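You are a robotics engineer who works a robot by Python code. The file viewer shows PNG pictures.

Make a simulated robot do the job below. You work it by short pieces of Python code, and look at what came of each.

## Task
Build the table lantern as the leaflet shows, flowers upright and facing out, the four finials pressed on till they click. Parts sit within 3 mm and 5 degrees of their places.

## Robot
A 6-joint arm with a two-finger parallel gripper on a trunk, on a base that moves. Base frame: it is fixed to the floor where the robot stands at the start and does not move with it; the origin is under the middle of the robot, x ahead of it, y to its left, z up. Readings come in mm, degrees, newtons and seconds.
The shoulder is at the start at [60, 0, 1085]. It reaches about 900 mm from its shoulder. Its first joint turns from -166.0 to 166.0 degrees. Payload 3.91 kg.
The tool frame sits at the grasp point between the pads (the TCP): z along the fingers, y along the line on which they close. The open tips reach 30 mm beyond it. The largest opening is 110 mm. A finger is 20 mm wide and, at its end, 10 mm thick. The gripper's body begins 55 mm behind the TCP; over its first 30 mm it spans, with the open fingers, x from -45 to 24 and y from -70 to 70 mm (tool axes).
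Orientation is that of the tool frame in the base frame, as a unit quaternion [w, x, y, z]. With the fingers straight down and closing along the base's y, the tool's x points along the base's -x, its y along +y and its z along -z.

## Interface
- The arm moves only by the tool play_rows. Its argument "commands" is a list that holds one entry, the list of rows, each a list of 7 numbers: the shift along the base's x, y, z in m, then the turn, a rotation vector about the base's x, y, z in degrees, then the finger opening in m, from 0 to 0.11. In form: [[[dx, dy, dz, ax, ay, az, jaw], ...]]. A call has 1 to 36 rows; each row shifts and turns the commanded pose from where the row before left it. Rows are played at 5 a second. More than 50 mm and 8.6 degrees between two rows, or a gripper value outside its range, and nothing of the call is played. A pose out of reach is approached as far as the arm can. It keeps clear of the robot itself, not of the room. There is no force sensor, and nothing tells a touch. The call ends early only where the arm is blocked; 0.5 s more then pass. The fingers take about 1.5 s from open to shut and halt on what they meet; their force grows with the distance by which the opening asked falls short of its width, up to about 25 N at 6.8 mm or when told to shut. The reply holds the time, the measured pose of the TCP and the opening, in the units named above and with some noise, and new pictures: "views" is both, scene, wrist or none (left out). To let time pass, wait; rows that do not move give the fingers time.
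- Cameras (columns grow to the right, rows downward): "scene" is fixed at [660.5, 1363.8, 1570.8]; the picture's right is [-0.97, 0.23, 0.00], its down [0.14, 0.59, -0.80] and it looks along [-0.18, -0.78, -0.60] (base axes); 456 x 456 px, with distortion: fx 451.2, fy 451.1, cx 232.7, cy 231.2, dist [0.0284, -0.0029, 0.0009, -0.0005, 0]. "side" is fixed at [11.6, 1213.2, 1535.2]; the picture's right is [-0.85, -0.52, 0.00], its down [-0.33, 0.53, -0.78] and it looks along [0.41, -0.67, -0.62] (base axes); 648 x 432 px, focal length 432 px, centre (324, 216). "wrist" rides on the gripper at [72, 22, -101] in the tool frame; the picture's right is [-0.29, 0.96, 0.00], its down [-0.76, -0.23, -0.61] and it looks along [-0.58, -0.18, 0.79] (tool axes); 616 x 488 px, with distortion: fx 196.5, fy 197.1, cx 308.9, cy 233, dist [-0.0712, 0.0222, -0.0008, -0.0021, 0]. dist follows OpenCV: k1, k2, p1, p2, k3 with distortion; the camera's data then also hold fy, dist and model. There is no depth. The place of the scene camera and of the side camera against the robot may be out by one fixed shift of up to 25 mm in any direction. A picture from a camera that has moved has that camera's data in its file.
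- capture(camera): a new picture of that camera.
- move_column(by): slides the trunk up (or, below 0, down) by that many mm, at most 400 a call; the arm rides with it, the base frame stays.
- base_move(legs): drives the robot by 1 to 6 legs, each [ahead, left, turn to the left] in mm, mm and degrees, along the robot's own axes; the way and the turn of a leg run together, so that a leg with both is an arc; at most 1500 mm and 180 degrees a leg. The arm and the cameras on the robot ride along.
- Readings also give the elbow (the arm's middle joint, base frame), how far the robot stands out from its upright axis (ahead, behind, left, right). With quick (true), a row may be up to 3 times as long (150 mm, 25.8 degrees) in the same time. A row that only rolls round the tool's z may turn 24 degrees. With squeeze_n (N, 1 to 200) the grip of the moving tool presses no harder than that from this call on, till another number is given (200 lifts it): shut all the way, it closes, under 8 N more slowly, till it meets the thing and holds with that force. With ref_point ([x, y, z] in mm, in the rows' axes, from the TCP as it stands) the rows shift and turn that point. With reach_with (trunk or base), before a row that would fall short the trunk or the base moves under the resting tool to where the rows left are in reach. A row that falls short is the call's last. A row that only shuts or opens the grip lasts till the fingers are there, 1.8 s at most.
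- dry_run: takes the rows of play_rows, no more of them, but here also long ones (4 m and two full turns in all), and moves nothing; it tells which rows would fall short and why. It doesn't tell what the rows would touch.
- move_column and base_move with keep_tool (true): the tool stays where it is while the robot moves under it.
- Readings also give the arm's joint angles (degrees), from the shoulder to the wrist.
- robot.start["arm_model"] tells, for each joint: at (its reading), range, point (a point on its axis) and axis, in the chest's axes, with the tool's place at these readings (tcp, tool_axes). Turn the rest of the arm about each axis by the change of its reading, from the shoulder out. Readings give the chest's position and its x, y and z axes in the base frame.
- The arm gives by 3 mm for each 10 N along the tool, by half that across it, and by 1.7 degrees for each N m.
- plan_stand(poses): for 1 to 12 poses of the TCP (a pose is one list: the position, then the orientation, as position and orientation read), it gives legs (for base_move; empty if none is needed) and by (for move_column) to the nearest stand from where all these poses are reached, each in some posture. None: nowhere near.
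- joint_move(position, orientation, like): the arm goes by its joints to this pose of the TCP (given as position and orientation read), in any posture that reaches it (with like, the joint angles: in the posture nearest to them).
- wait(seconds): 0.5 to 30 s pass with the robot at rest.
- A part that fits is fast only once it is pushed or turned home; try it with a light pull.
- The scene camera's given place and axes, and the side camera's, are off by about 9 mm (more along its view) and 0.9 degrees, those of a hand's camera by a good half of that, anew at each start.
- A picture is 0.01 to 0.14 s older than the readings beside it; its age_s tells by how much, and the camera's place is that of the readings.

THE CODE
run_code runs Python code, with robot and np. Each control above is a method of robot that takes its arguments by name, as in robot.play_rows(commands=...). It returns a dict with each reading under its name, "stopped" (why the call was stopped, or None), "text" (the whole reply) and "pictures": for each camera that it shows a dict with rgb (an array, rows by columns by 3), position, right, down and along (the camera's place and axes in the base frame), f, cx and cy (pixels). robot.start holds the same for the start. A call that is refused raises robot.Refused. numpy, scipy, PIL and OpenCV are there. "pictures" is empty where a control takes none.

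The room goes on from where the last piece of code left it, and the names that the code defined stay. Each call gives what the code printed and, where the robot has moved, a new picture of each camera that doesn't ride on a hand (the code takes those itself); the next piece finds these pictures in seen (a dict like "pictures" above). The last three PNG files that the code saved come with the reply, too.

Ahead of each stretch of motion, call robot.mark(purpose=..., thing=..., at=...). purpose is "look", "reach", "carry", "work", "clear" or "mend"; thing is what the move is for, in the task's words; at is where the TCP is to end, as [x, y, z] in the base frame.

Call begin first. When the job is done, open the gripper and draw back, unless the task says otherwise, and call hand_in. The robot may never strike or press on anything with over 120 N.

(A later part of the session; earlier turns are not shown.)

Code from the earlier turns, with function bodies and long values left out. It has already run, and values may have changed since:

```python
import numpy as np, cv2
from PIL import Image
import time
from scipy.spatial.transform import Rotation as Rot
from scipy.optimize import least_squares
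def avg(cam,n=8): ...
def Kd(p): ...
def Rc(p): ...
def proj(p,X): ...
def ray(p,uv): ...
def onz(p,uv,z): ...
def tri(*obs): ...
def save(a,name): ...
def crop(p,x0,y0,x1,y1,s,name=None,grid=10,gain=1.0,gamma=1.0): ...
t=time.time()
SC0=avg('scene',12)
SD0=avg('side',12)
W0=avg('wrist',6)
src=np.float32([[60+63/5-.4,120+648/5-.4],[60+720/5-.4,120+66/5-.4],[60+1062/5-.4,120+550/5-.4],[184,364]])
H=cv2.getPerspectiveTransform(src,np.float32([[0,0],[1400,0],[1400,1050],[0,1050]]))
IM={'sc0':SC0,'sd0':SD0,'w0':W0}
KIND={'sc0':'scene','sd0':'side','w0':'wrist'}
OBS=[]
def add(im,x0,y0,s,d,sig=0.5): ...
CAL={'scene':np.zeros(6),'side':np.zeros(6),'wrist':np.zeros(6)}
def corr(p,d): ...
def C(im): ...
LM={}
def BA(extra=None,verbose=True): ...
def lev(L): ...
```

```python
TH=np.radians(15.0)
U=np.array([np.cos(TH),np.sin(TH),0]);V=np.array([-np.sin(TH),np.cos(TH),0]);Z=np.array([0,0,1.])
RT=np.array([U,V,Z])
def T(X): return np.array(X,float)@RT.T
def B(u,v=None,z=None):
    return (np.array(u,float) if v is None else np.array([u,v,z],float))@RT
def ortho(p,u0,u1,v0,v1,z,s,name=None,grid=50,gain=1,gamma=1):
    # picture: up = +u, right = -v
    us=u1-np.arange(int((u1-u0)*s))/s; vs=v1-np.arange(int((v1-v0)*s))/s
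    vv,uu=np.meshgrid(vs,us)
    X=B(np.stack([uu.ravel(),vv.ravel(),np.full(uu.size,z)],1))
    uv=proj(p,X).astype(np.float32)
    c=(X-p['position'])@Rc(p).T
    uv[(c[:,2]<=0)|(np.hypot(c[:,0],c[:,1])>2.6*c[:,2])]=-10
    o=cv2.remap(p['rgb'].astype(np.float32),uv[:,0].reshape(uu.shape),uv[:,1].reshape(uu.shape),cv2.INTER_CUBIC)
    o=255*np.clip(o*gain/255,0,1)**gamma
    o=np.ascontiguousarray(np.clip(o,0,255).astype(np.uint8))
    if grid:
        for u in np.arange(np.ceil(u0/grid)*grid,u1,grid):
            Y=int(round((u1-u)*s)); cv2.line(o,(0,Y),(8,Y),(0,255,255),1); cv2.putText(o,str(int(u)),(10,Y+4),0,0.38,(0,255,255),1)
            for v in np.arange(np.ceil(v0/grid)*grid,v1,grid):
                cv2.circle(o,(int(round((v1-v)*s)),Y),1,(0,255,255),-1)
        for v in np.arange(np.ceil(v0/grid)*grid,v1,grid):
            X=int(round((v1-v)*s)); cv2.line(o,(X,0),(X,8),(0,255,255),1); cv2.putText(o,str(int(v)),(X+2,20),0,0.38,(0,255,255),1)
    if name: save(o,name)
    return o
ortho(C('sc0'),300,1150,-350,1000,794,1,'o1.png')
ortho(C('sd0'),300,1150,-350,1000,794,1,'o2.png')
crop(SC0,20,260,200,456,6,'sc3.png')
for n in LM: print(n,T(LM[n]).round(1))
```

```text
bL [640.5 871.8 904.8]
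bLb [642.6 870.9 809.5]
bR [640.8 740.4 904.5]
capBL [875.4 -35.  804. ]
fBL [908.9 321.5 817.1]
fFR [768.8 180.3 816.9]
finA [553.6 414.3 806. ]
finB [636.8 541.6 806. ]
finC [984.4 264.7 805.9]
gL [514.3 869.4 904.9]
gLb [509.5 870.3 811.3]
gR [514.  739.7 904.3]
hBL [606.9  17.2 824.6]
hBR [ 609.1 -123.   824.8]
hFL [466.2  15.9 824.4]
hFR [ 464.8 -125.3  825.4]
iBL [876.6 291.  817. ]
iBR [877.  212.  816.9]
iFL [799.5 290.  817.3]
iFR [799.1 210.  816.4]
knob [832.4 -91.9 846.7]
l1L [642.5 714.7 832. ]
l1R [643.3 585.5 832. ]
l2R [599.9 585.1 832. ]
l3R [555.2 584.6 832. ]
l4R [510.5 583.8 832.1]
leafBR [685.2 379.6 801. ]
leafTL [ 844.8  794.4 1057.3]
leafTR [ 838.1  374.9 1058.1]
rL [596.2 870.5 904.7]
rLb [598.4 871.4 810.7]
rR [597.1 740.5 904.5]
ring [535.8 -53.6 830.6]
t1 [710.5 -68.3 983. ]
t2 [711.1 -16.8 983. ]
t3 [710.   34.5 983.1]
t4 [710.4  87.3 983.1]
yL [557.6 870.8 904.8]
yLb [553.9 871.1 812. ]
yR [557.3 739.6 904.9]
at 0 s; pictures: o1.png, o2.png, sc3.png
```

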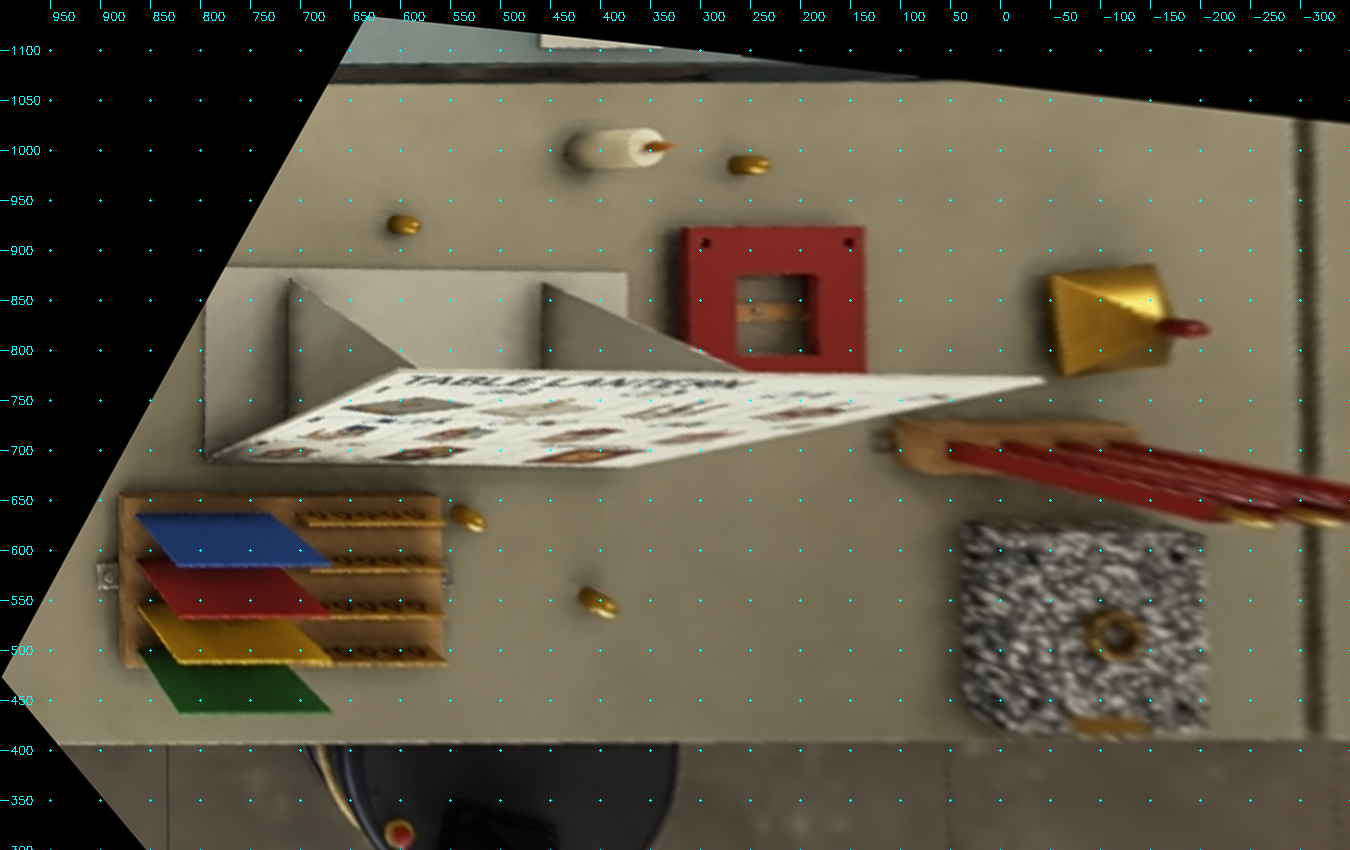

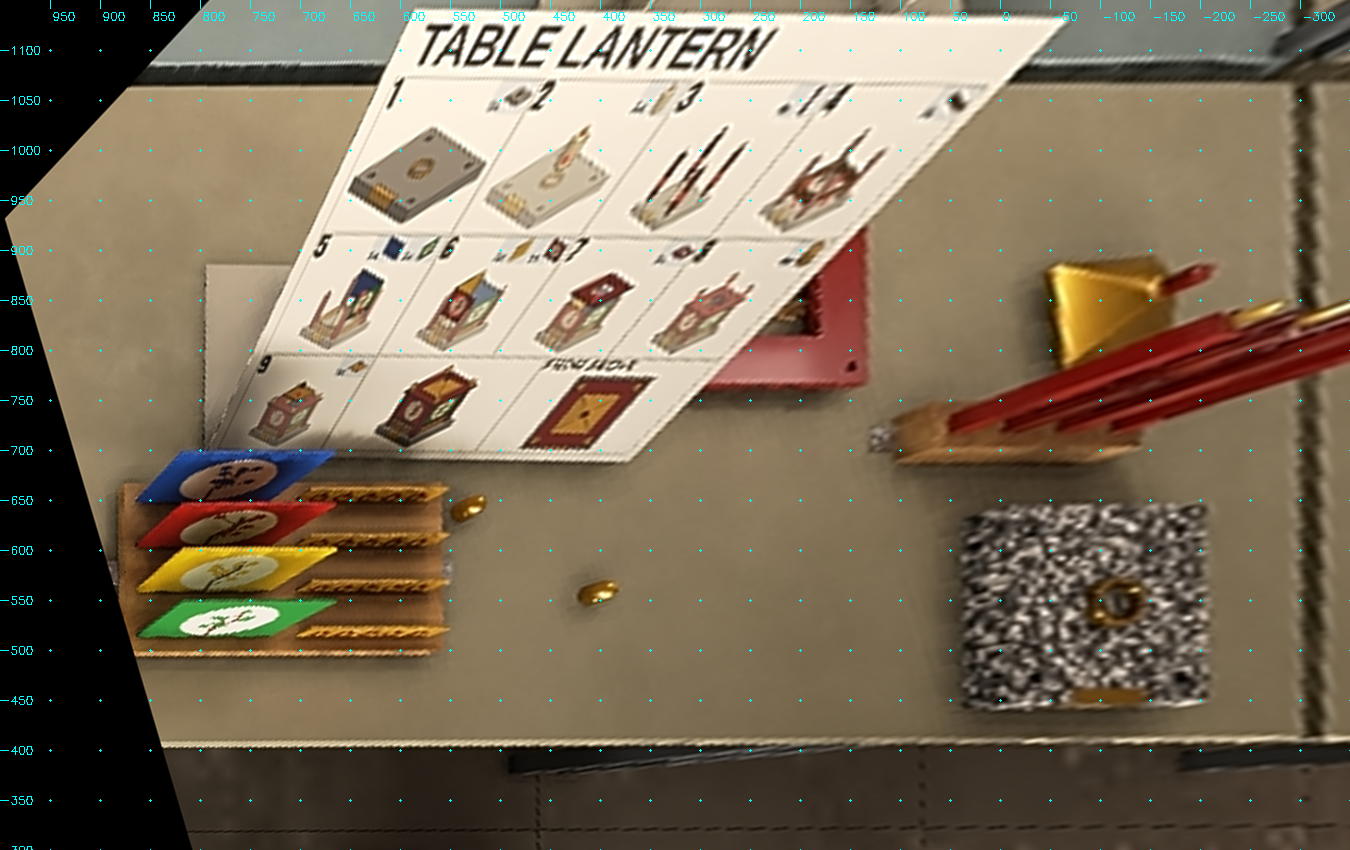

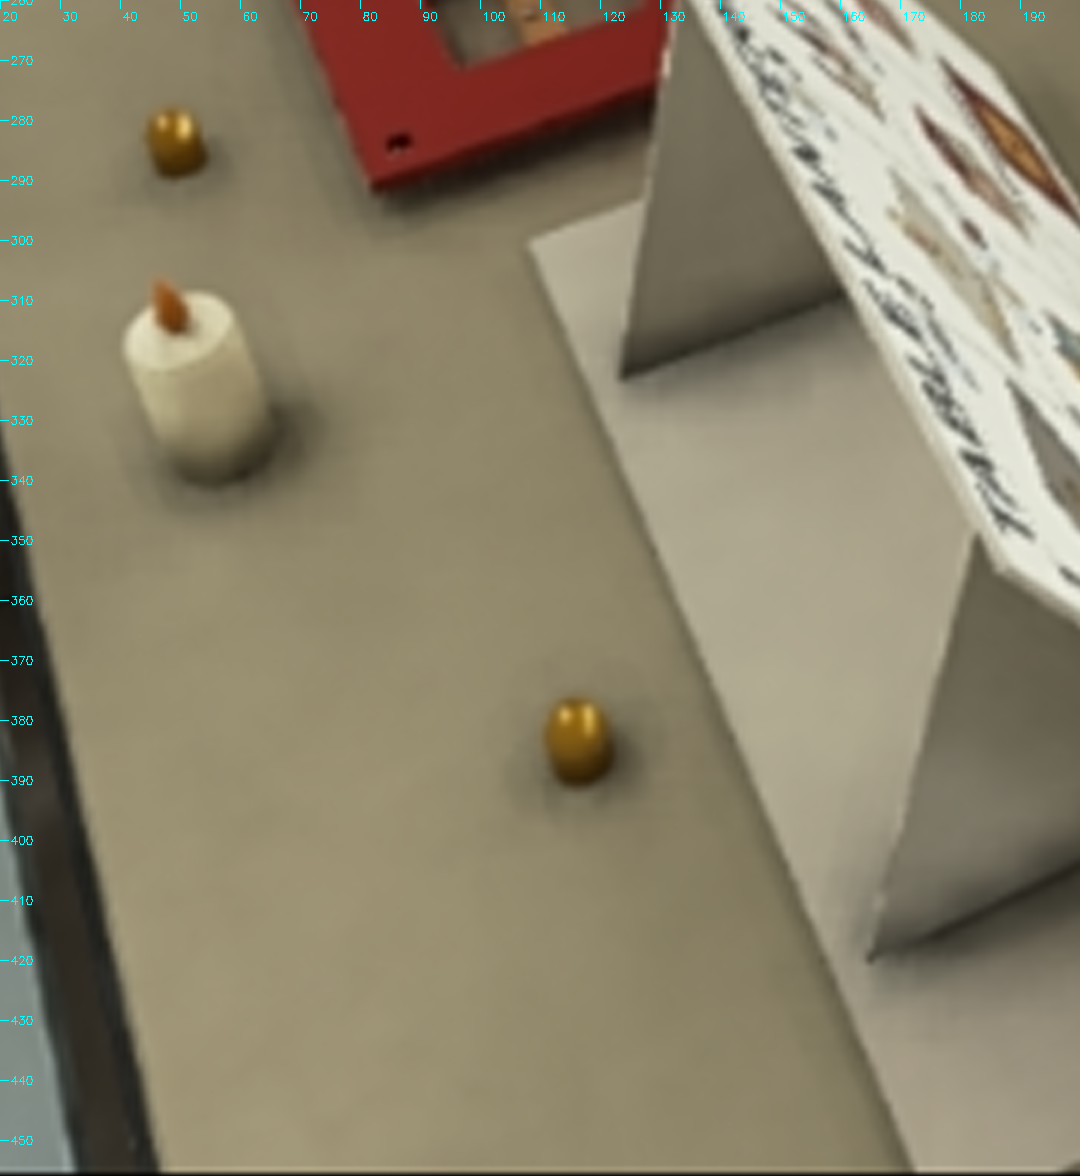

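```python
crop(SC0,170,0,430,270,4.5,'a.png',grid=20,gamma=0.6)
crop(SD0,400,0,648,432,3,'b.png',grid=20,gamma=0.6)
a=crop(SC0,170,0,250,70,9,None,gamma=0.6); b=crop(SD0,410,0,480,70,9,None,gamma=0.6)
save(np.hstack([a,b]),'c.png')
```

```text
at 0 s; pictures: a.png, b.png, c.png
```

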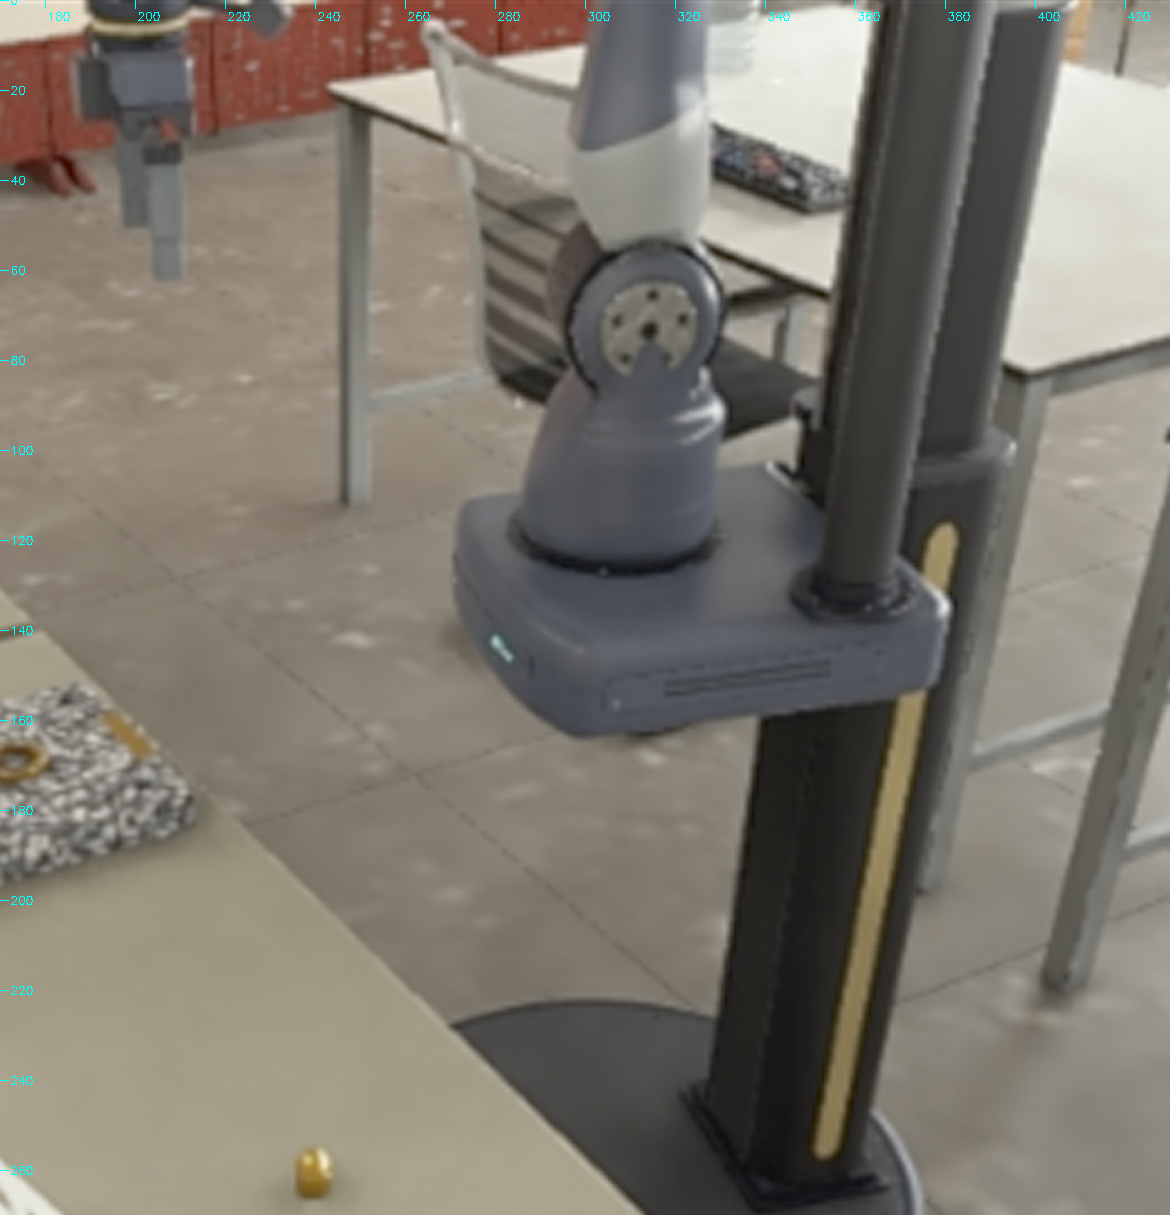

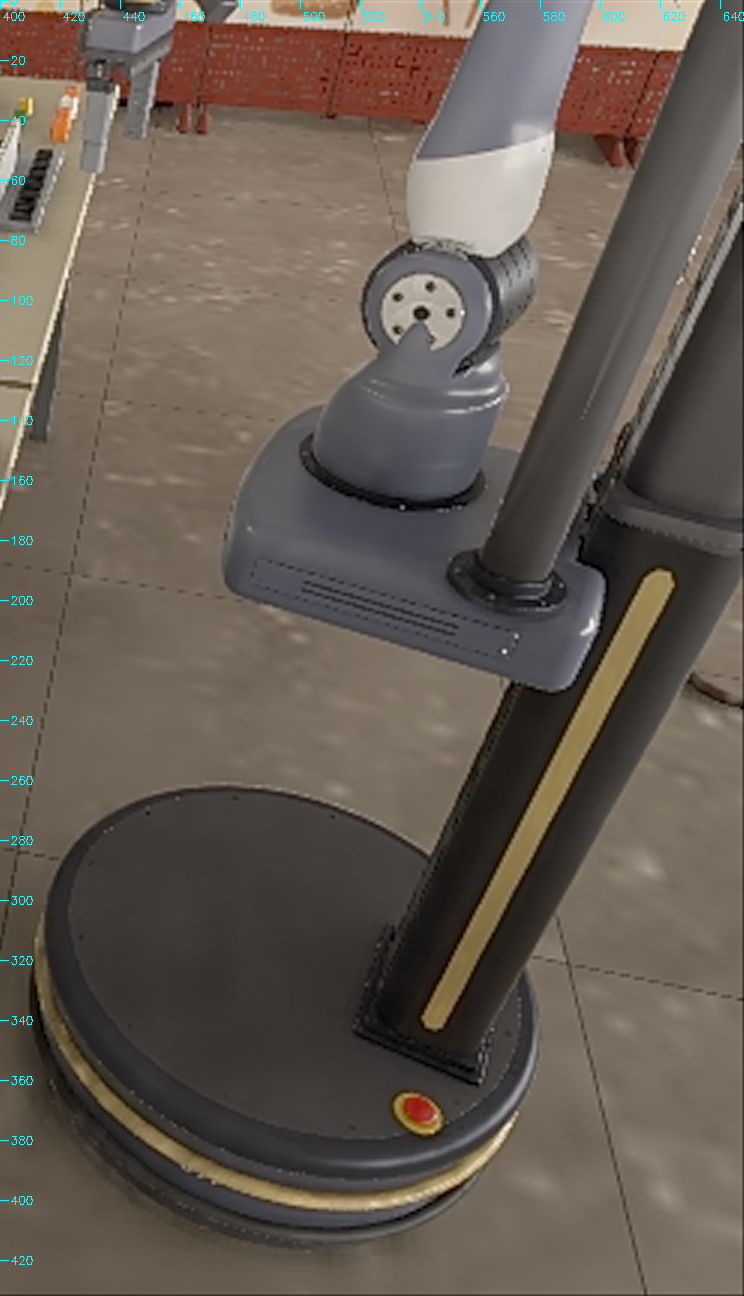

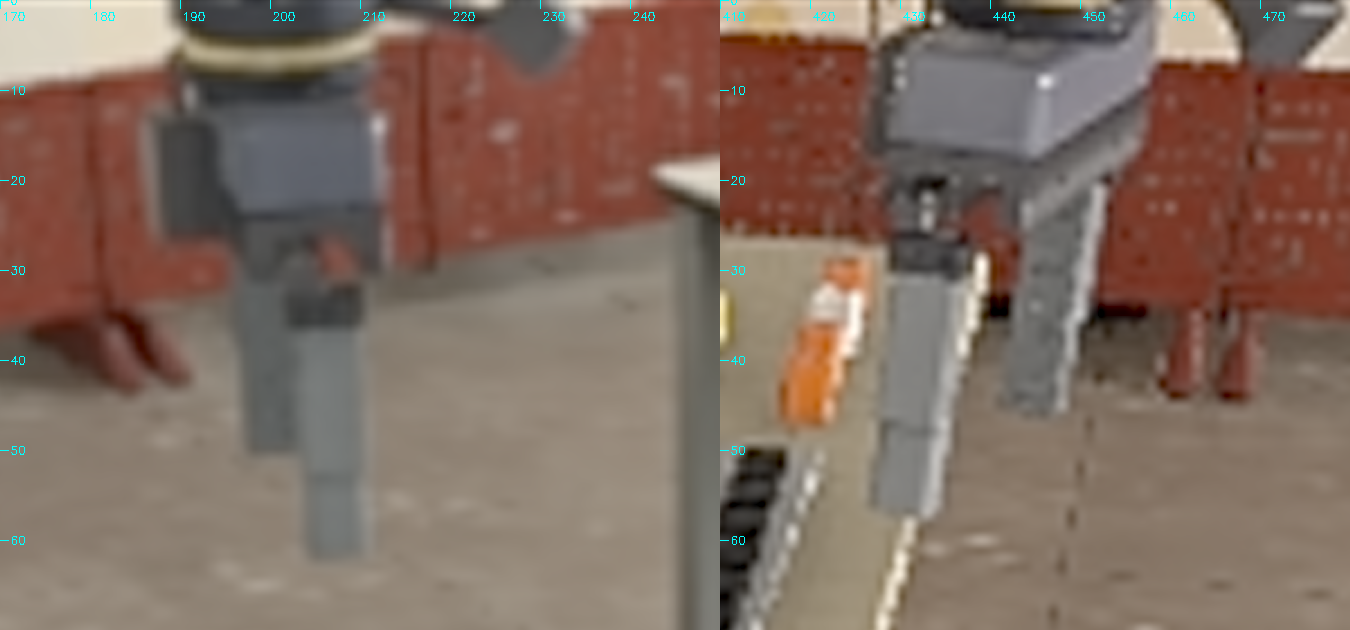

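```python
sc,sd=C('sc0'),C('sd0')
def a_(X,Y): return (170+X/4.5,Y/4.5)
def b_(X,Y): return (400+X/3,Y/3)
print('shoulder cap',tri((sc,a_(650,330)),(sd,b_(422,313))))
print('plat front-left bottom',tri((sc,a_(585,735)),(sd,b_(232,595))))
print('plat back-left bottom',tri((sc,a_(930,688)),(sd,b_(555,690))))
print('col foot',tri((sc,a_(757,1203)),(sd,b_(357,1030))))
print('finger L tip',tri((sc,(207,62)),(sd,(430.3,57.5))))
print('finger R tip',tri((sc,(200,50.2)),(sd,(445,45.8))))
print('cam low',tri((sc,(229.5,8.5)),(sd,(470.5,7.5))))
print('plat front', onz(sc,a_(452,580),880), onz(sc,a_(497,648),885), onz(sc,a_(470,502),915))
print('candle',T(onz(sc,(56,332.5),795)), 'finD',T(onz(sc,(116.3,383.5),806)))
print(T(onz(sc,(49.2,315),850)),T(onz(sc,(49.2,315),855)),T(onz(sc,(49.2,315),860)))
print(robot.plan_stand(poses=[list(B(998,415,860))+[0,-0.1305,0.9914,0],list(B(536,-54,900))+[0,-0.1305,0.9914,0],list(B(641,805,920))+[0,-0.1305,0.9914,0]]))
```

```text
shoulder cap (array([  65.49,   57.47, 1082.66]), [array([-0., -0.]), array([-0.,  0.])])
plat front-left bottom (array([135.86, 177.05, 841.13]), [array([0.1, 0.5]), array([ 0.1, -0.6])])
plat back-left bottom (array([-130.84,  174.03,  842.05]), [array([ 0., -0.]), array([-0., -0.])])
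col foot (array([-113.05,   92.27,  265.38]), [array([0.3, 0.6]), array([ 0.1, -0.8])])
finger L tip (array([ 387.72,  -11.1 , 1123.38]), [array([0. , 0.1]), array([-0. , -0.1])])
finger R tip (array([ 386.97, -133.65, 1124.29]), [array([0. , 0.1]), array([-0. , -0.1])])
cam low (array([ 309.13,  -37.76, 1259.89]), [array([0. , 0.3]), array([ 0. , -0.3])])
plat front [[176.31 -15.53 880.  ]] [[182.36 111.45 885.  ]] [[144.58 -74.92 915.  ]]
candle [[1000.79  413.02  795.  ]] finD [[925.89 605.18 806.  ]]
[[1001.12  413.18  850.  ]] [[1000.86  418.49  855.  ]] [[1000.6  423.8  860. ]]
{'stopped': None, 'text': 'legs: [[225.0, 450.0, 0.0]]\nby: 0.0', 'legs': [[225.0, 450.0, 0.0]], 'by': 0.0, 'pictures': {}}
at 0 s; pictures: scene, side
```

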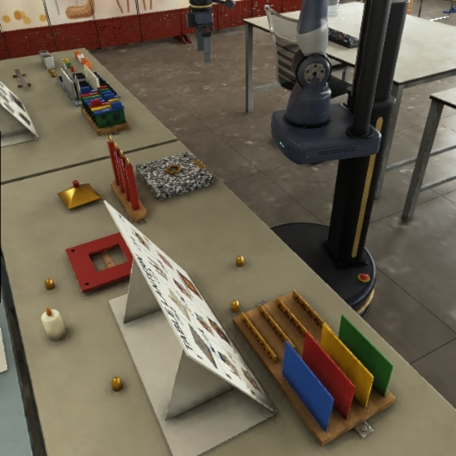

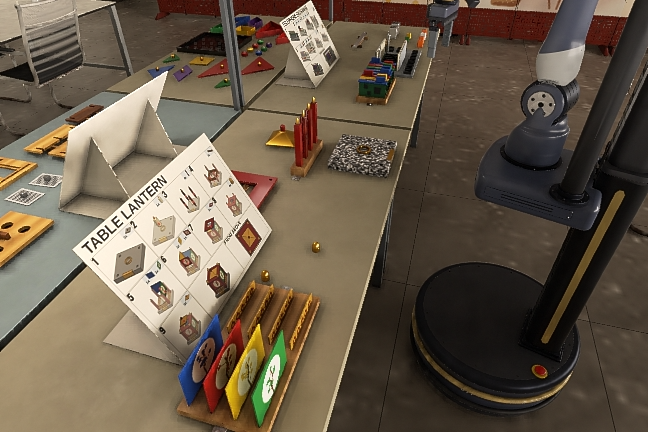

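```python
R0=np.diag([-1.,1,-1])
def Rq(q):  # q=[u,v,z,yaw,lean,roll,jaw]
    return (Rot.from_euler('ZYX',[q[3]+15.0,q[4],q[5]],degrees=True)).as_matrix()@R0
def quatR(o): return Rot.from_quat([o[1],o[2],o[3],o[0]]).as_matrix()
def toq(r,ref=0):
    e=Rot.from_matrix(quatR(r['orientation'])@R0).as_euler('ZYX',degrees=True)
    y=e[0]-15; y=(y-ref+180)%360-180+ref
    return np.r_[T(r['position']),y,e[1],e[2],r['finger_gap']]
def leg_to(r,u,v,hd):
    x,y,h=r['robot x, y, heading']
    d=B(u,v,0)[:2]-[x,y]; th=np.radians(hd+15-h); a=np.radians(h)+th/2
    k=np.sinc(th/2/np.pi)
    return [float((d[0]*np.cos(a)+d[1]*np.sin(a))/k),float((-d[0]*np.sin(a)+d[1]*np.cos(a))/k),float(np.degrees(th))]
def show(r):
    print('q',toq(r).round(2),'joints',r['joint angles'],'stop',r['stopped'],'trunk',r['trunk travel left (down, up)'],'clock',r['clock'])
robot.mark(purpose='reach',thing='candle',at=B(1001,414,860).tolist())
r=robot.move_column(by=60); show(r)
leg=leg_to(r,340,330,0); print(leg)
r=robot.base_move(legs=[leg]); print(r['text']); show(r)
print(T(list(r['robot x, y, heading'][:2])+[0]))
IM['w1']=avg('wrist',4); KIND['w1']='wrist'
crop(IM['w1'],0,0,616,330,2.4,'w.png',grid=20)
for i in range(4): print(robot.capture(camera='wrist')['pictures']['wrist']['position'])
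```

```text
q [ 362.56 -166.1  1218.9   -15.      0.11   -0.11  110.1 ] joints [11.3, 6.6, 0.0, 92.9, 0.0, 80.5, -11.3] stop None trunk [-585.0, 5.0] clock 1.3
[295.2899053872355, 373.52973514097494, 15.2]
clock: 4.2
position: [638.0, 447.3, 1220.2]
orientation: [0.001, -0.127, 0.992, 0.0]
finger_gap: 110.1
joint angles: [11.2, 6.6, 0.0, 92.8, -0.1, 80.6, -11.2]
elbow: [311.5, 423.9, 1508.2]
trunk travel left (down, up): [-585.0, 5.0]
robot x, y, heading: [235.6, 407.0, 14.6]
stands out: [437.0, 296.0, 296.0, 296.0]
chest position: [242.8, 413.5, 1144.2]
chest axes: [[0.9681, 0.2505, 0.0], [-0.2505, 0.9681, 0.0], [0.0, 0.0, 1.0]]
q [ 732.03  266.93 1220.2    -0.41   -0.11   -0.01  110.1 ] joints [11.2, 6.6, 0.0, 92.8, -0.1, 80.6, -11.2] stop None trunk [-585.0, 5.0] clock 4.2
[332.91 332.15   0.  ]
[ 563.3  450.1 1320.9]
[ 563.3  450.1 1320.9]
[ 563.3  450.1 1320.9]
[ 563.3  450.1 1320.9]
at 4 s; pictures: scene, side, w.png
```

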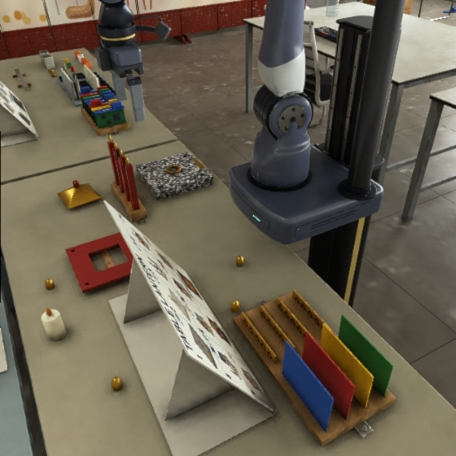

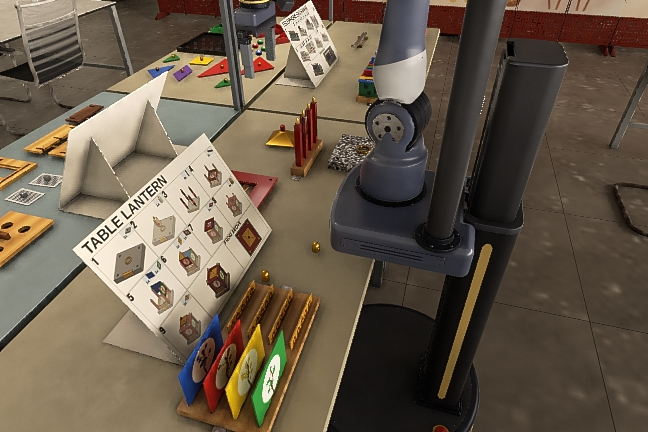

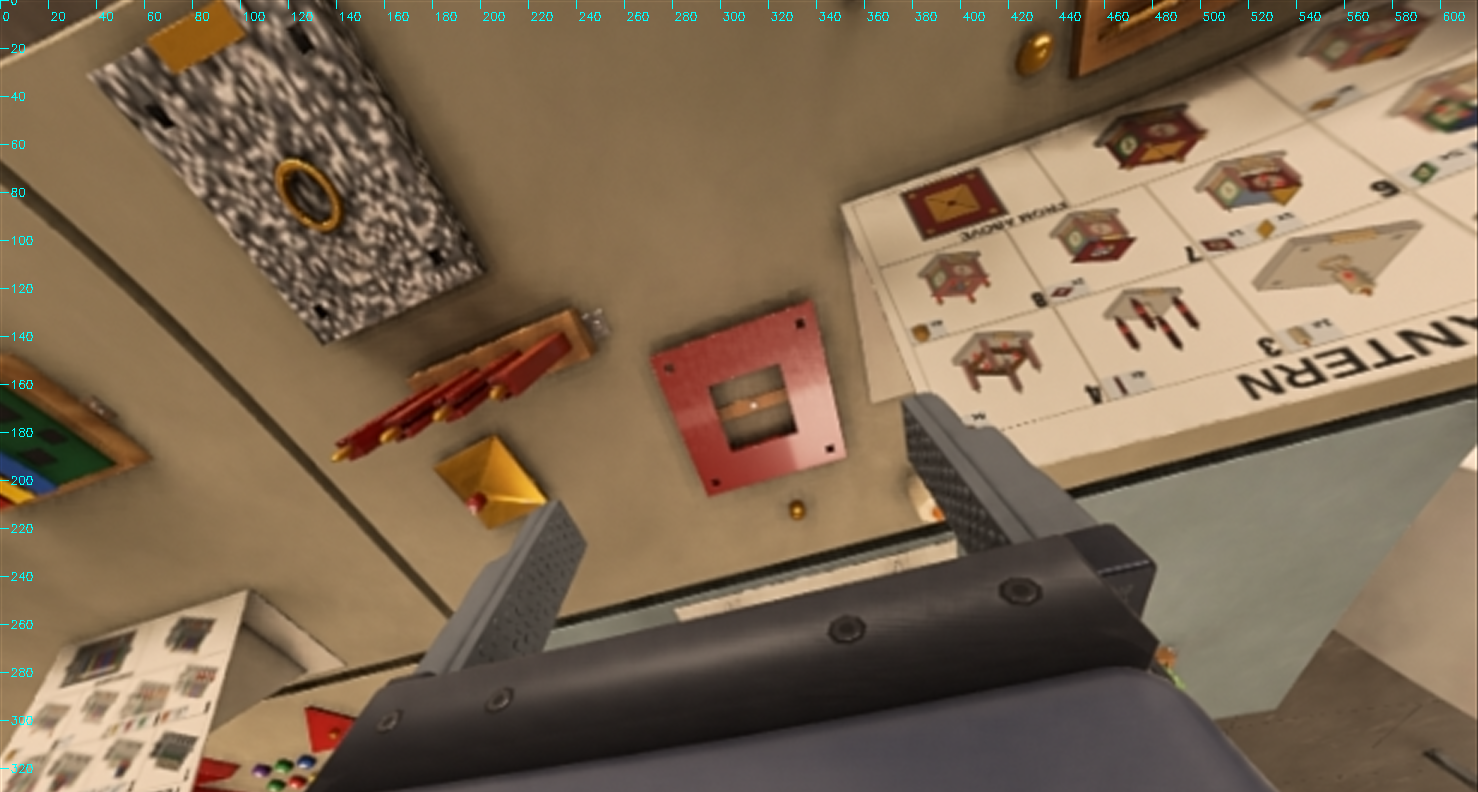

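```python
for i in range(6):
    r=robot.wait(seconds=0.5); w=robot.capture(camera='wrist')['pictures']['wrist']
    print(r['position'],r['orientation'],r['finger_gap'],r['robot x, y, heading'],r['chest position'],w['position'],w['along'].tolist())
crop(IM['w1'],30,0,260,230,5.5,'a.png')
crop(IM['w1'],250,0,480,230,5.5,'b.png')
```

```text
[638.2, 447.5, 1221.7] [0.001, -0.127, 0.992, 0.0] 110.1 [235.6, 406.9, 14.6] [243.0, 413.9, 1144.2] [ 562.8  451.7 1320.3] [0.6074, -0.0273, -0.794]
[638.2, 447.4, 1221.7] [0.001, -0.127, 0.992, 0.0] 110.1 [235.6, 406.9, 14.6] [243.0, 413.9, 1144.2] [ 562.8  451.6 1320.3] [0.6074, -0.0274, -0.794]
[638.2, 447.4, 1221.7] [0.001, -0.127, 0.992, 0.0] 110.1 [235.6, 406.9, 14.6] [242.9, 413.8, 1144.2] [ 562.8  451.6 1320.3] [0.6073, -0.0274, -0.794]
[638.2, 447.4, 1221.7] [0.001, -0.127, 0.992, 0.0] 110.1 [235.6, 406.9, 14.6] [243.0, 413.9, 1144.2] [ 562.8  451.6 1320.3] [0.6074, -0.0274, -0.794]
[638.2, 447.4, 1221.7] [0.001, -0.127, 0.992, 0.0] 110.1 [235.6, 406.9, 14.6] [243.0, 413.9, 1144.2] [ 562.8  451.6 1320.3] [0.6073, -0.0274, -0.794]
[638.2, 447.5, 1221.7] [0.001, -0.127, 0.992, 0.0] 110.1 [235.6, 406.9, 14.6] [243.0, 413.9, 1144.2] [ 562.8  451.6 1320.3] [0.6074, -0.0274, -0.794]
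at 7 s; pictures: scene, side, a.png, b.png
```

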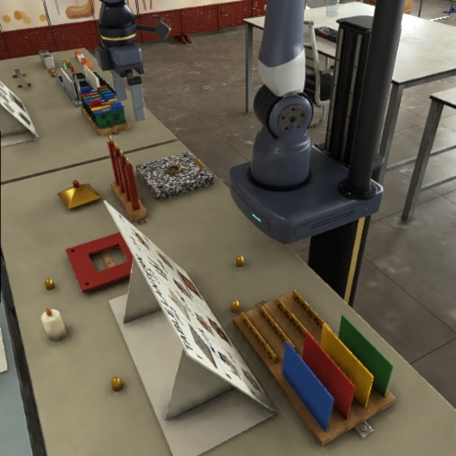

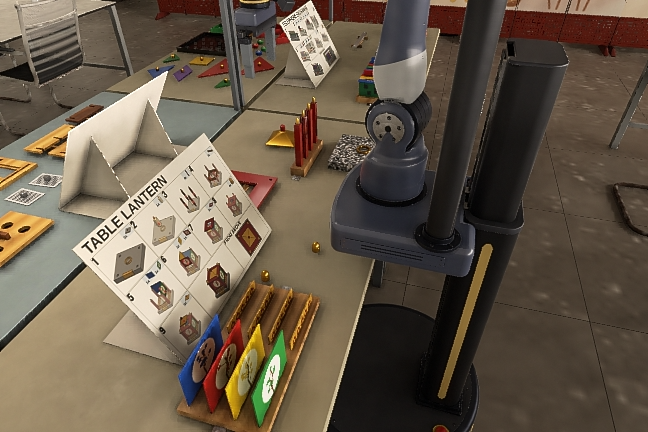

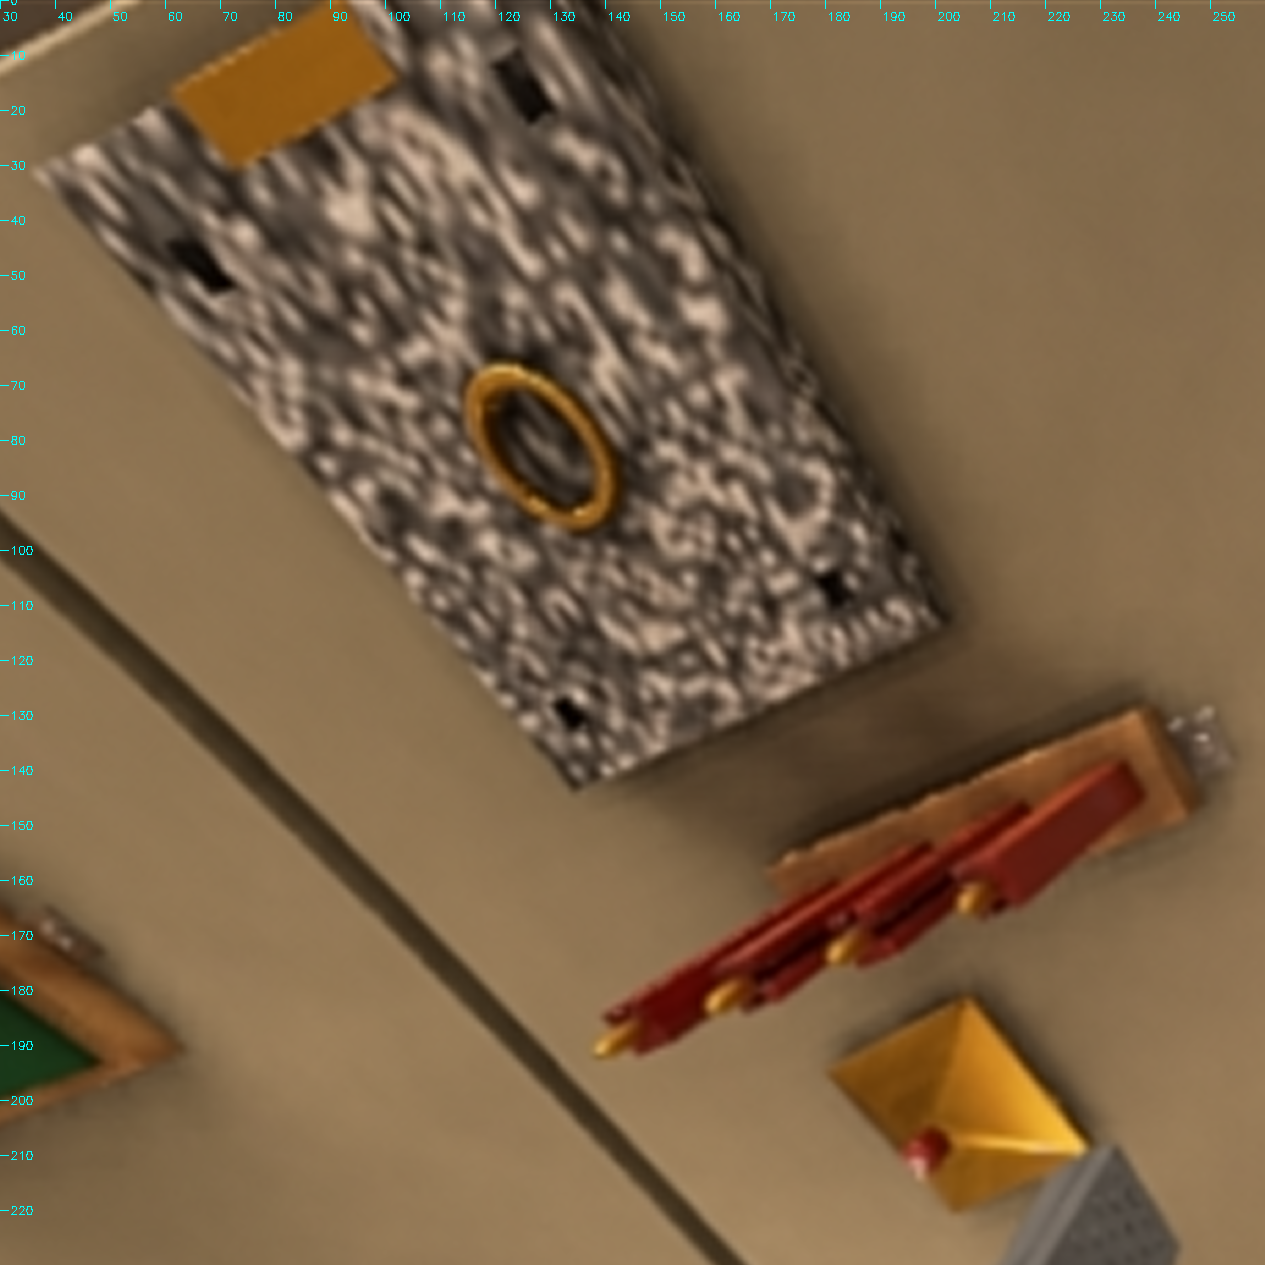

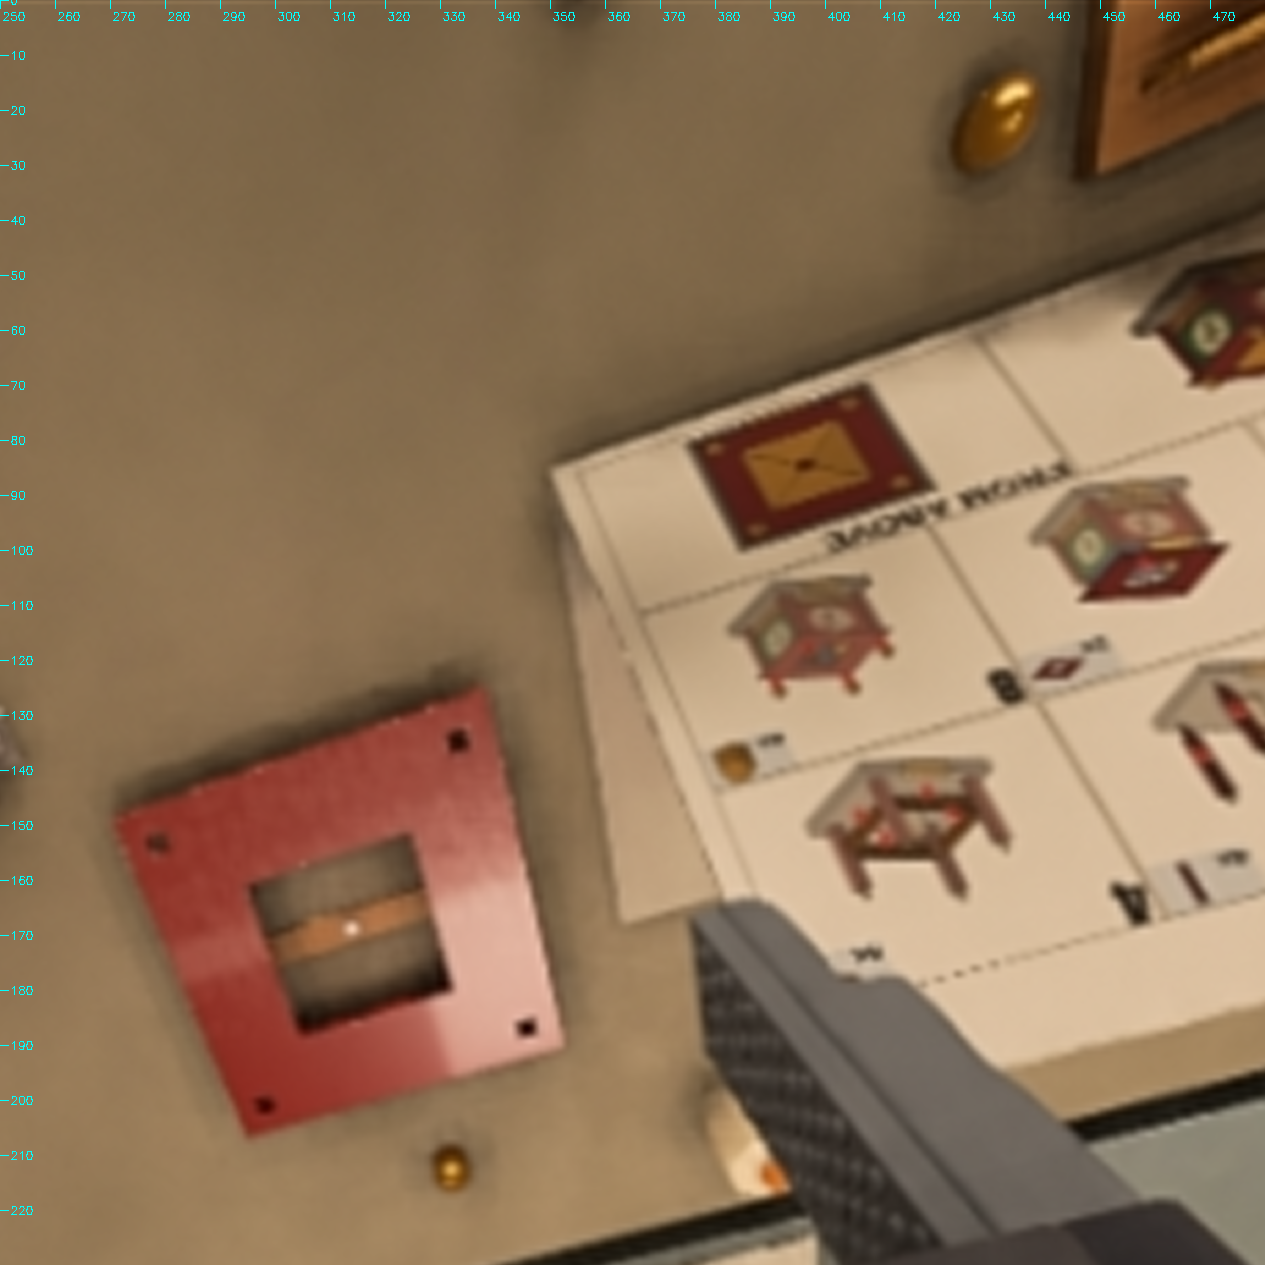

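```python
add('w1',30,0,5.5,dict(hFR=(200,266),hFL=(522,86),hBL=(833,589),hBR=(569,713),ring=(544,449),t1=(600,1052),t2=(713,1004),t3=(836,955),t4=(968,904),knob=(925,1153)))
add('w1',250,0,5.5,dict(fFR=(158,843),fFL=(458,741),fBL=(527,1028),fBR=(265,1105),iFR=(248,884),iFL=(411,833),iBL=(452,991),iBR=(299,1035),finC=(451,1167),finB=(995,121),leafBR=(550,469)))
add('w0',320,90,5,dict(fFL=(1232,415)))
OBS[:]=[o for o in OBS if not(o[0]=='sd0' and o[1]=='hBR')]
DP={}   # per-picture pose errors of wrist pictures
def C(im):
    p=corr(IM[im],CAL[KIND[im]])
    return corr(p,DP[im]) if im in DP else p
FIX={}
from scipy.sparse import lil_matrix
def BA(extra=None,verbose=True,sp=0.7,sa=0.12):
    from collections import Counter
    cnt=Counter(o[1] for o in OBS)
    names=sorted(n for n in cnt if cnt[n]>=2)
    X0=[LM[n] if n in LM else tri(*[(C(o[0]),o[2]) for o in OBS if o[1]==n])[0] for n in names]
    ims=sorted({o[0] for o in OBS}); wi=[i for i in ims if KIND[i]=='wrist']
    idx={n:i for i,n in enumerate(names)}
    by={im:[o for o in OBS if o[0]==im and o[1] in idx] for im in ims}
    A={im:(np.array([idx[o[1]] for o in by[im]],int),np.array([o[2] for o in by[im]]),np.array([o[3] for o in by[im]])[:,None]) for im in ims if by[im]}
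    sg=np.r_[[15,15,18,.7,.7,.7],[15,15,18,.7,.7,.7],[3,3,4,.4,.4,.4],[sp,sp,sp,sa,sa,sa]*len(wi)]
    n0=len(sg)
    def f(x,ret=False):
        cal={'scene':x[:6],'side':x[6:12],'wrist':x[12:18]}; X=x[n0:].reshape(-1,3)
        res=[x[:n0]/sg]; out=[]
        for im in A:
            p=corr(IM[im],cal[KIND[im]])
            if im in wi: j=18+6*wi.index(im); p=corr(p,x[j:j+6])
            e=proj(p,X[A[im][0]])-A[im][1]
            if ret: out+= [(im,o[1],ee) for o,ee in zip(by[im],e)]
            res.append((e/A[im][2]).ravel())
        for n,(P,s_) in FIX.items():
            if n in idx: res.append((X[idx[n]]-P)/s_)
        if extra: res.append(np.array(extra({n:X[i] for n,i in idx.items()})))
        return out if ret else np.concatenate(res)
    s=least_squares(f,np.r_[CAL['scene'],CAL['side'],CAL['wrist'],np.ravel([DP.get(i,np.zeros(6)) for i in wi]),np.ravel(X0)],loss='soft_l1',f_scale=2,x_scale='jac',max_nfev=25)
    x=s.x; CAL['scene'],CAL['side'],CAL['wrist']=x[:6],x[6:12],x[12:18]
    for j,i in enumerate(wi): DP[i]=x[18+6*j:24+6*j]
    for n,i in idx.items(): LM[n]=x[n0+3*i:n0+3+3*i]
    out=f(x,True)
    if verbose:
        print({k:np.round(v,2) for k,v in CAL.items()}); print({k:np.round(v,2) for k,v in DP.items()})
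        print('rms',np.sqrt(np.mean([o[2]**2 for o in out])),[(a,b,np.round(e,1)) for a,b,e in out if np.abs(e).max()>1.0])
    return s
add('sc0',0,0,1,dict(tipL=(207,62),tipR=(200,50.2))); add('sd0',0,0,1,dict(tipL=(430.3,57.5),tipR=(445,45.8)))
FIX['tipL']=(np.array([392.2,-0.1,1130]),1.5); FIX['tipR']=(np.array([392.2,-120,1130]),1.5)
t=time.time(); BA(lev); print(time.time()-t)
for n in LM: print(n,T(LM[n]).round(1))
sc=C('sc0')
for z in (798,800,802): print('candle',T(onz(sc,(56,332.5),z)), 'finD',T(onz(sc,(116.3,383.5),z+11)))
```

```text
{'scene': array([23.79, 10.77, 18.53, -0.55, -0.11,  1.04]), 'side': array([ 9.24,  1.17, -0.45,  0.18,  0.15, -0.05]), 'wrist': array([ 6.44,  4.17, -1.26, -0.25, -0.38,  0.43])}
{'w0': array([ 0.19,  0.24,  0.04, -0.09,  0.  ,  0.01]), 'w1': array([ 0.05, -0.05, -0.08,  0.07, -0.03,  0.02])}
rms 0.25212829329653974 [('sc0', 'hFR', array([-1. ,  1.1]))]
0.76035475730896
bL [645.1 867.8 909.5]
bLb [647.4 866.8 814.7]
bR [645.5 737.3 909.3]
capBL [878.3 -32.1 811.3]
fBL [911.8 319.9 823.2]
fFR [772.8 180.2 823. ]
finA [559.1 414.1 812.5]
finB [640.9 540.9 812.7]
finC [986.5 263.3 812.3]
gL [519.9 865.6 909.7]
gLb [515.3 866.2 816.4]
gR [519.6 736.8 909.1]
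hBL [611.1  18.4 830.4]
hBR [ 611.4 -120.7  830.5]
hFL [470.9  17.9 830.3]
hFR [ 471.6 -122.1  830.6]
iBL [880.3 289.5 823.1]
iBR [880.2 211.  823. ]
iFL [803.3 289.2 823.4]
iFR [802.8 210.6 822.4]
knob [835.5 -90.9 852.6]
l1L [647.3 711.8 837.4]
l1R [648.1 583.4 837.5]
l2R [605.1 583.1 837.4]
l3R [560.6 582.7 837.5]
l4R [516.2 582.  837.6]
leafBR [689.9 378.8 806.8]
leafTL [ 847.6  791.2 1061.3]
leafTR [ 840.9  375.1 1063. ]
rL [601.2 866.6 909.5]
rLb [603.5 867.3 815.9]
rR [602.  737.5 909.3]
ring [541.  -50.9 836.9]
t1 [714.6 -66.5 987.9]
t2 [714.3 -14.5 987.9]
t3 [714.   36.8 987.7]
t4 [714.2  89.1 987.8]
yL [562.9 866.9 909.6]
yLb [559.3 867.1 817.1]
yR [562.6 736.6 909.7]
fBR [912.5 180.7 822.5]
fFL [772.3 319.3 823. ]
tipL [ 378.7 -101.8 1129.3]
tipR [ 347.1 -217.8 1130.2]
candle [[1003.34  407.92  798.  ]] finD [[928.68 600.12 809.  ]]
candle [[1003.24  409.89  800.  ]] finD [[928.78 601.6  811.  ]]
candle [[1003.14  411.86  802.  ]] finD [[928.88 603.09 813.  ]]
at 7 s; pictures: none, as the robot has not moved
```

```python
def cost(d):
    d=np.atleast_2d(d)
    return np.sqrt((np.linalg.norm(d[:,:3],axis=1)/45)**2+(np.linalg.norm(d[:,3:6],axis=1)/8.0)**2*1.0)
def cmax(d):
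    d=np.atleast_2d(d)
    return np.maximum(np.maximum(np.linalg.norm(d[:,:3],axis=1)/45,np.linalg.norm(d[:,3:6],axis=1)/8.0),np.abs(d[:,6])/14)
def path(q0,wps,rad=60,speed=1.0,nmin=2):
    P=[np.array(q0,float)]+[np.array(w,float) for w in wps]
    rads=list(rad) if hasattr(rad,'__len__') else [rad]*len(P)
    pts=[P[0]]
    for i in range(1,len(P)-1):
        a,b,c=P[i-1],P[i],P[i+1]
        la=max(np.linalg.norm((b-a)[:3]),1e-6); lc=max(np.linalg.norm((c-b)[:3]),1e-6)
        fa=min(rads[i-1]/la,0.5 if i>1 else 0.95); fc=min(rads[i-1]/lc,0.5 if i<len(P)-2 else 0.95)
        s=b+(a-b)*fa; e=b+(c-b)*fc
        for t in np.linspace(0,1,15): pts.append((1-t)**2*s+2*t*(1-t)*b+t*t*e)
    pts.append(P[-1]); pts=np.array(pts)
    s=np.r_[0,np.cumsum(cmax(np.diff(pts,axis=0))+1e-9)]; L=s[-1]
    n=max(nmin,int(np.ceil(L/speed)))
    while True:
        k=np.arange(n)+0.5; w=np.minimum(1,np.minimum(k/2.0,(n-k)/3.0)); w=w/w.sum()*L
        if w.max()<=speed*1.001: break
        n+=1
    ss=np.cumsum(w)
    return np.array([[np.interp(x,s,pts[:,j]) for j in range(7)] for x in ss])
def rows_of(q0,qs):
    rows=[];p=np.array(q0,float)
    for q in qs:
        d=B(q[:3]-p[:3])/1000; rv=Rot.from_matrix(Rq(q)@Rq(p).T).as_rotvec(degrees=True)
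        rows.append([*map(float,d),*map(float,rv),float(np.clip(q[6],0,110)/1000)]); p=q
    return rows
LOG=[]
def play(qs,quiet=False,**kw):
    global Q,LAST
    qs=np.array(qs,float)
    for i in range(0,len(qs),36):
        ch=qs[i:i+36]
        r=robot.play_rows(commands=[rows_of(Q,ch)],**kw); LAST=r
        Q=ch[-1].copy(); m=toq(r,Q[3]); LOG.append((Q.copy(),m))
        if not quiet or r['stopped']: print('n',len(ch),'cmd',Q.round(1),'err',(m-Q)[:6].round(2),'gap',m[6],'J',r['joint angles'],'trunk',r['trunk travel left (down, up)'][1],'stop',r['stopped'])
        if r['stopped']: print(r['text']); raise RuntimeError('stopped')
    return r
def go(*wps,rad=60,speed=1.0,nmin=2,**kw): return play(path(Q,wps,rad,speed,nmin),**kw)
def dry(*wps,rad=60):
    qs=path(Q,wps,rad); print(len(qs),robot.dry_run(commands=[rows_of(Q,qs[:36])])['text'])
def W(**k):
    q=Q.copy()
    for a,b in k.items():
        j=['u','v','z','yaw','lean','roll','jaw'].index(a[1:] if a[0]=='d' else a)
        q[j]=q[j]+b if a[0]=='d' else b
    return q
def snap(name,n=4):
    IM[name]=avg('wrist',n); KIND[name]='wrist'; IM[name]['q']=Q.copy(); IM[name]['m']=toq(LAST,Q[3]); return IM[name]
def snapfix(name,n=6):
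    IM['sc'+name]=avg('scene',n); KIND['sc'+name]='scene'; IM['sd'+name]=avg('side',n); KIND['sd'+name]='side'
Q=np.array([732.0,267.3,1220.6,-0.41,-0.05,0,110])
wps=[[985,385,1150,0,0,0,80],[1003,411,935,0,0,0,65]]
dry(*wps,rad=90)
go(*wps,rad=90)
snap('w2'); snapfix('2')
crop(IM['w2'],100,0,500,280,3.5,'w.png',grid=20)
crop(IM['sc2'],0,60,260,380,4,'a.png',grid=20,gamma=0.7)
crop(IM['sd2'],100,0,420,260,4,'b.png',grid=20,gamma=0.7)
```

```text
14 every row is in reach
n 14 cmd [1003.  411.  935.    0.    0.    0.   65.] err [-1.95 -0.5  -0.5  -0.18  0.36 -0.07] gap 65.4 J [-7.6, 65.9, 0.0, 51.3, -0.1, 63.1, 7.2] trunk 5.0 stop None
at 11 s; pictures: scene, side, w.png, a.png, b.png
```

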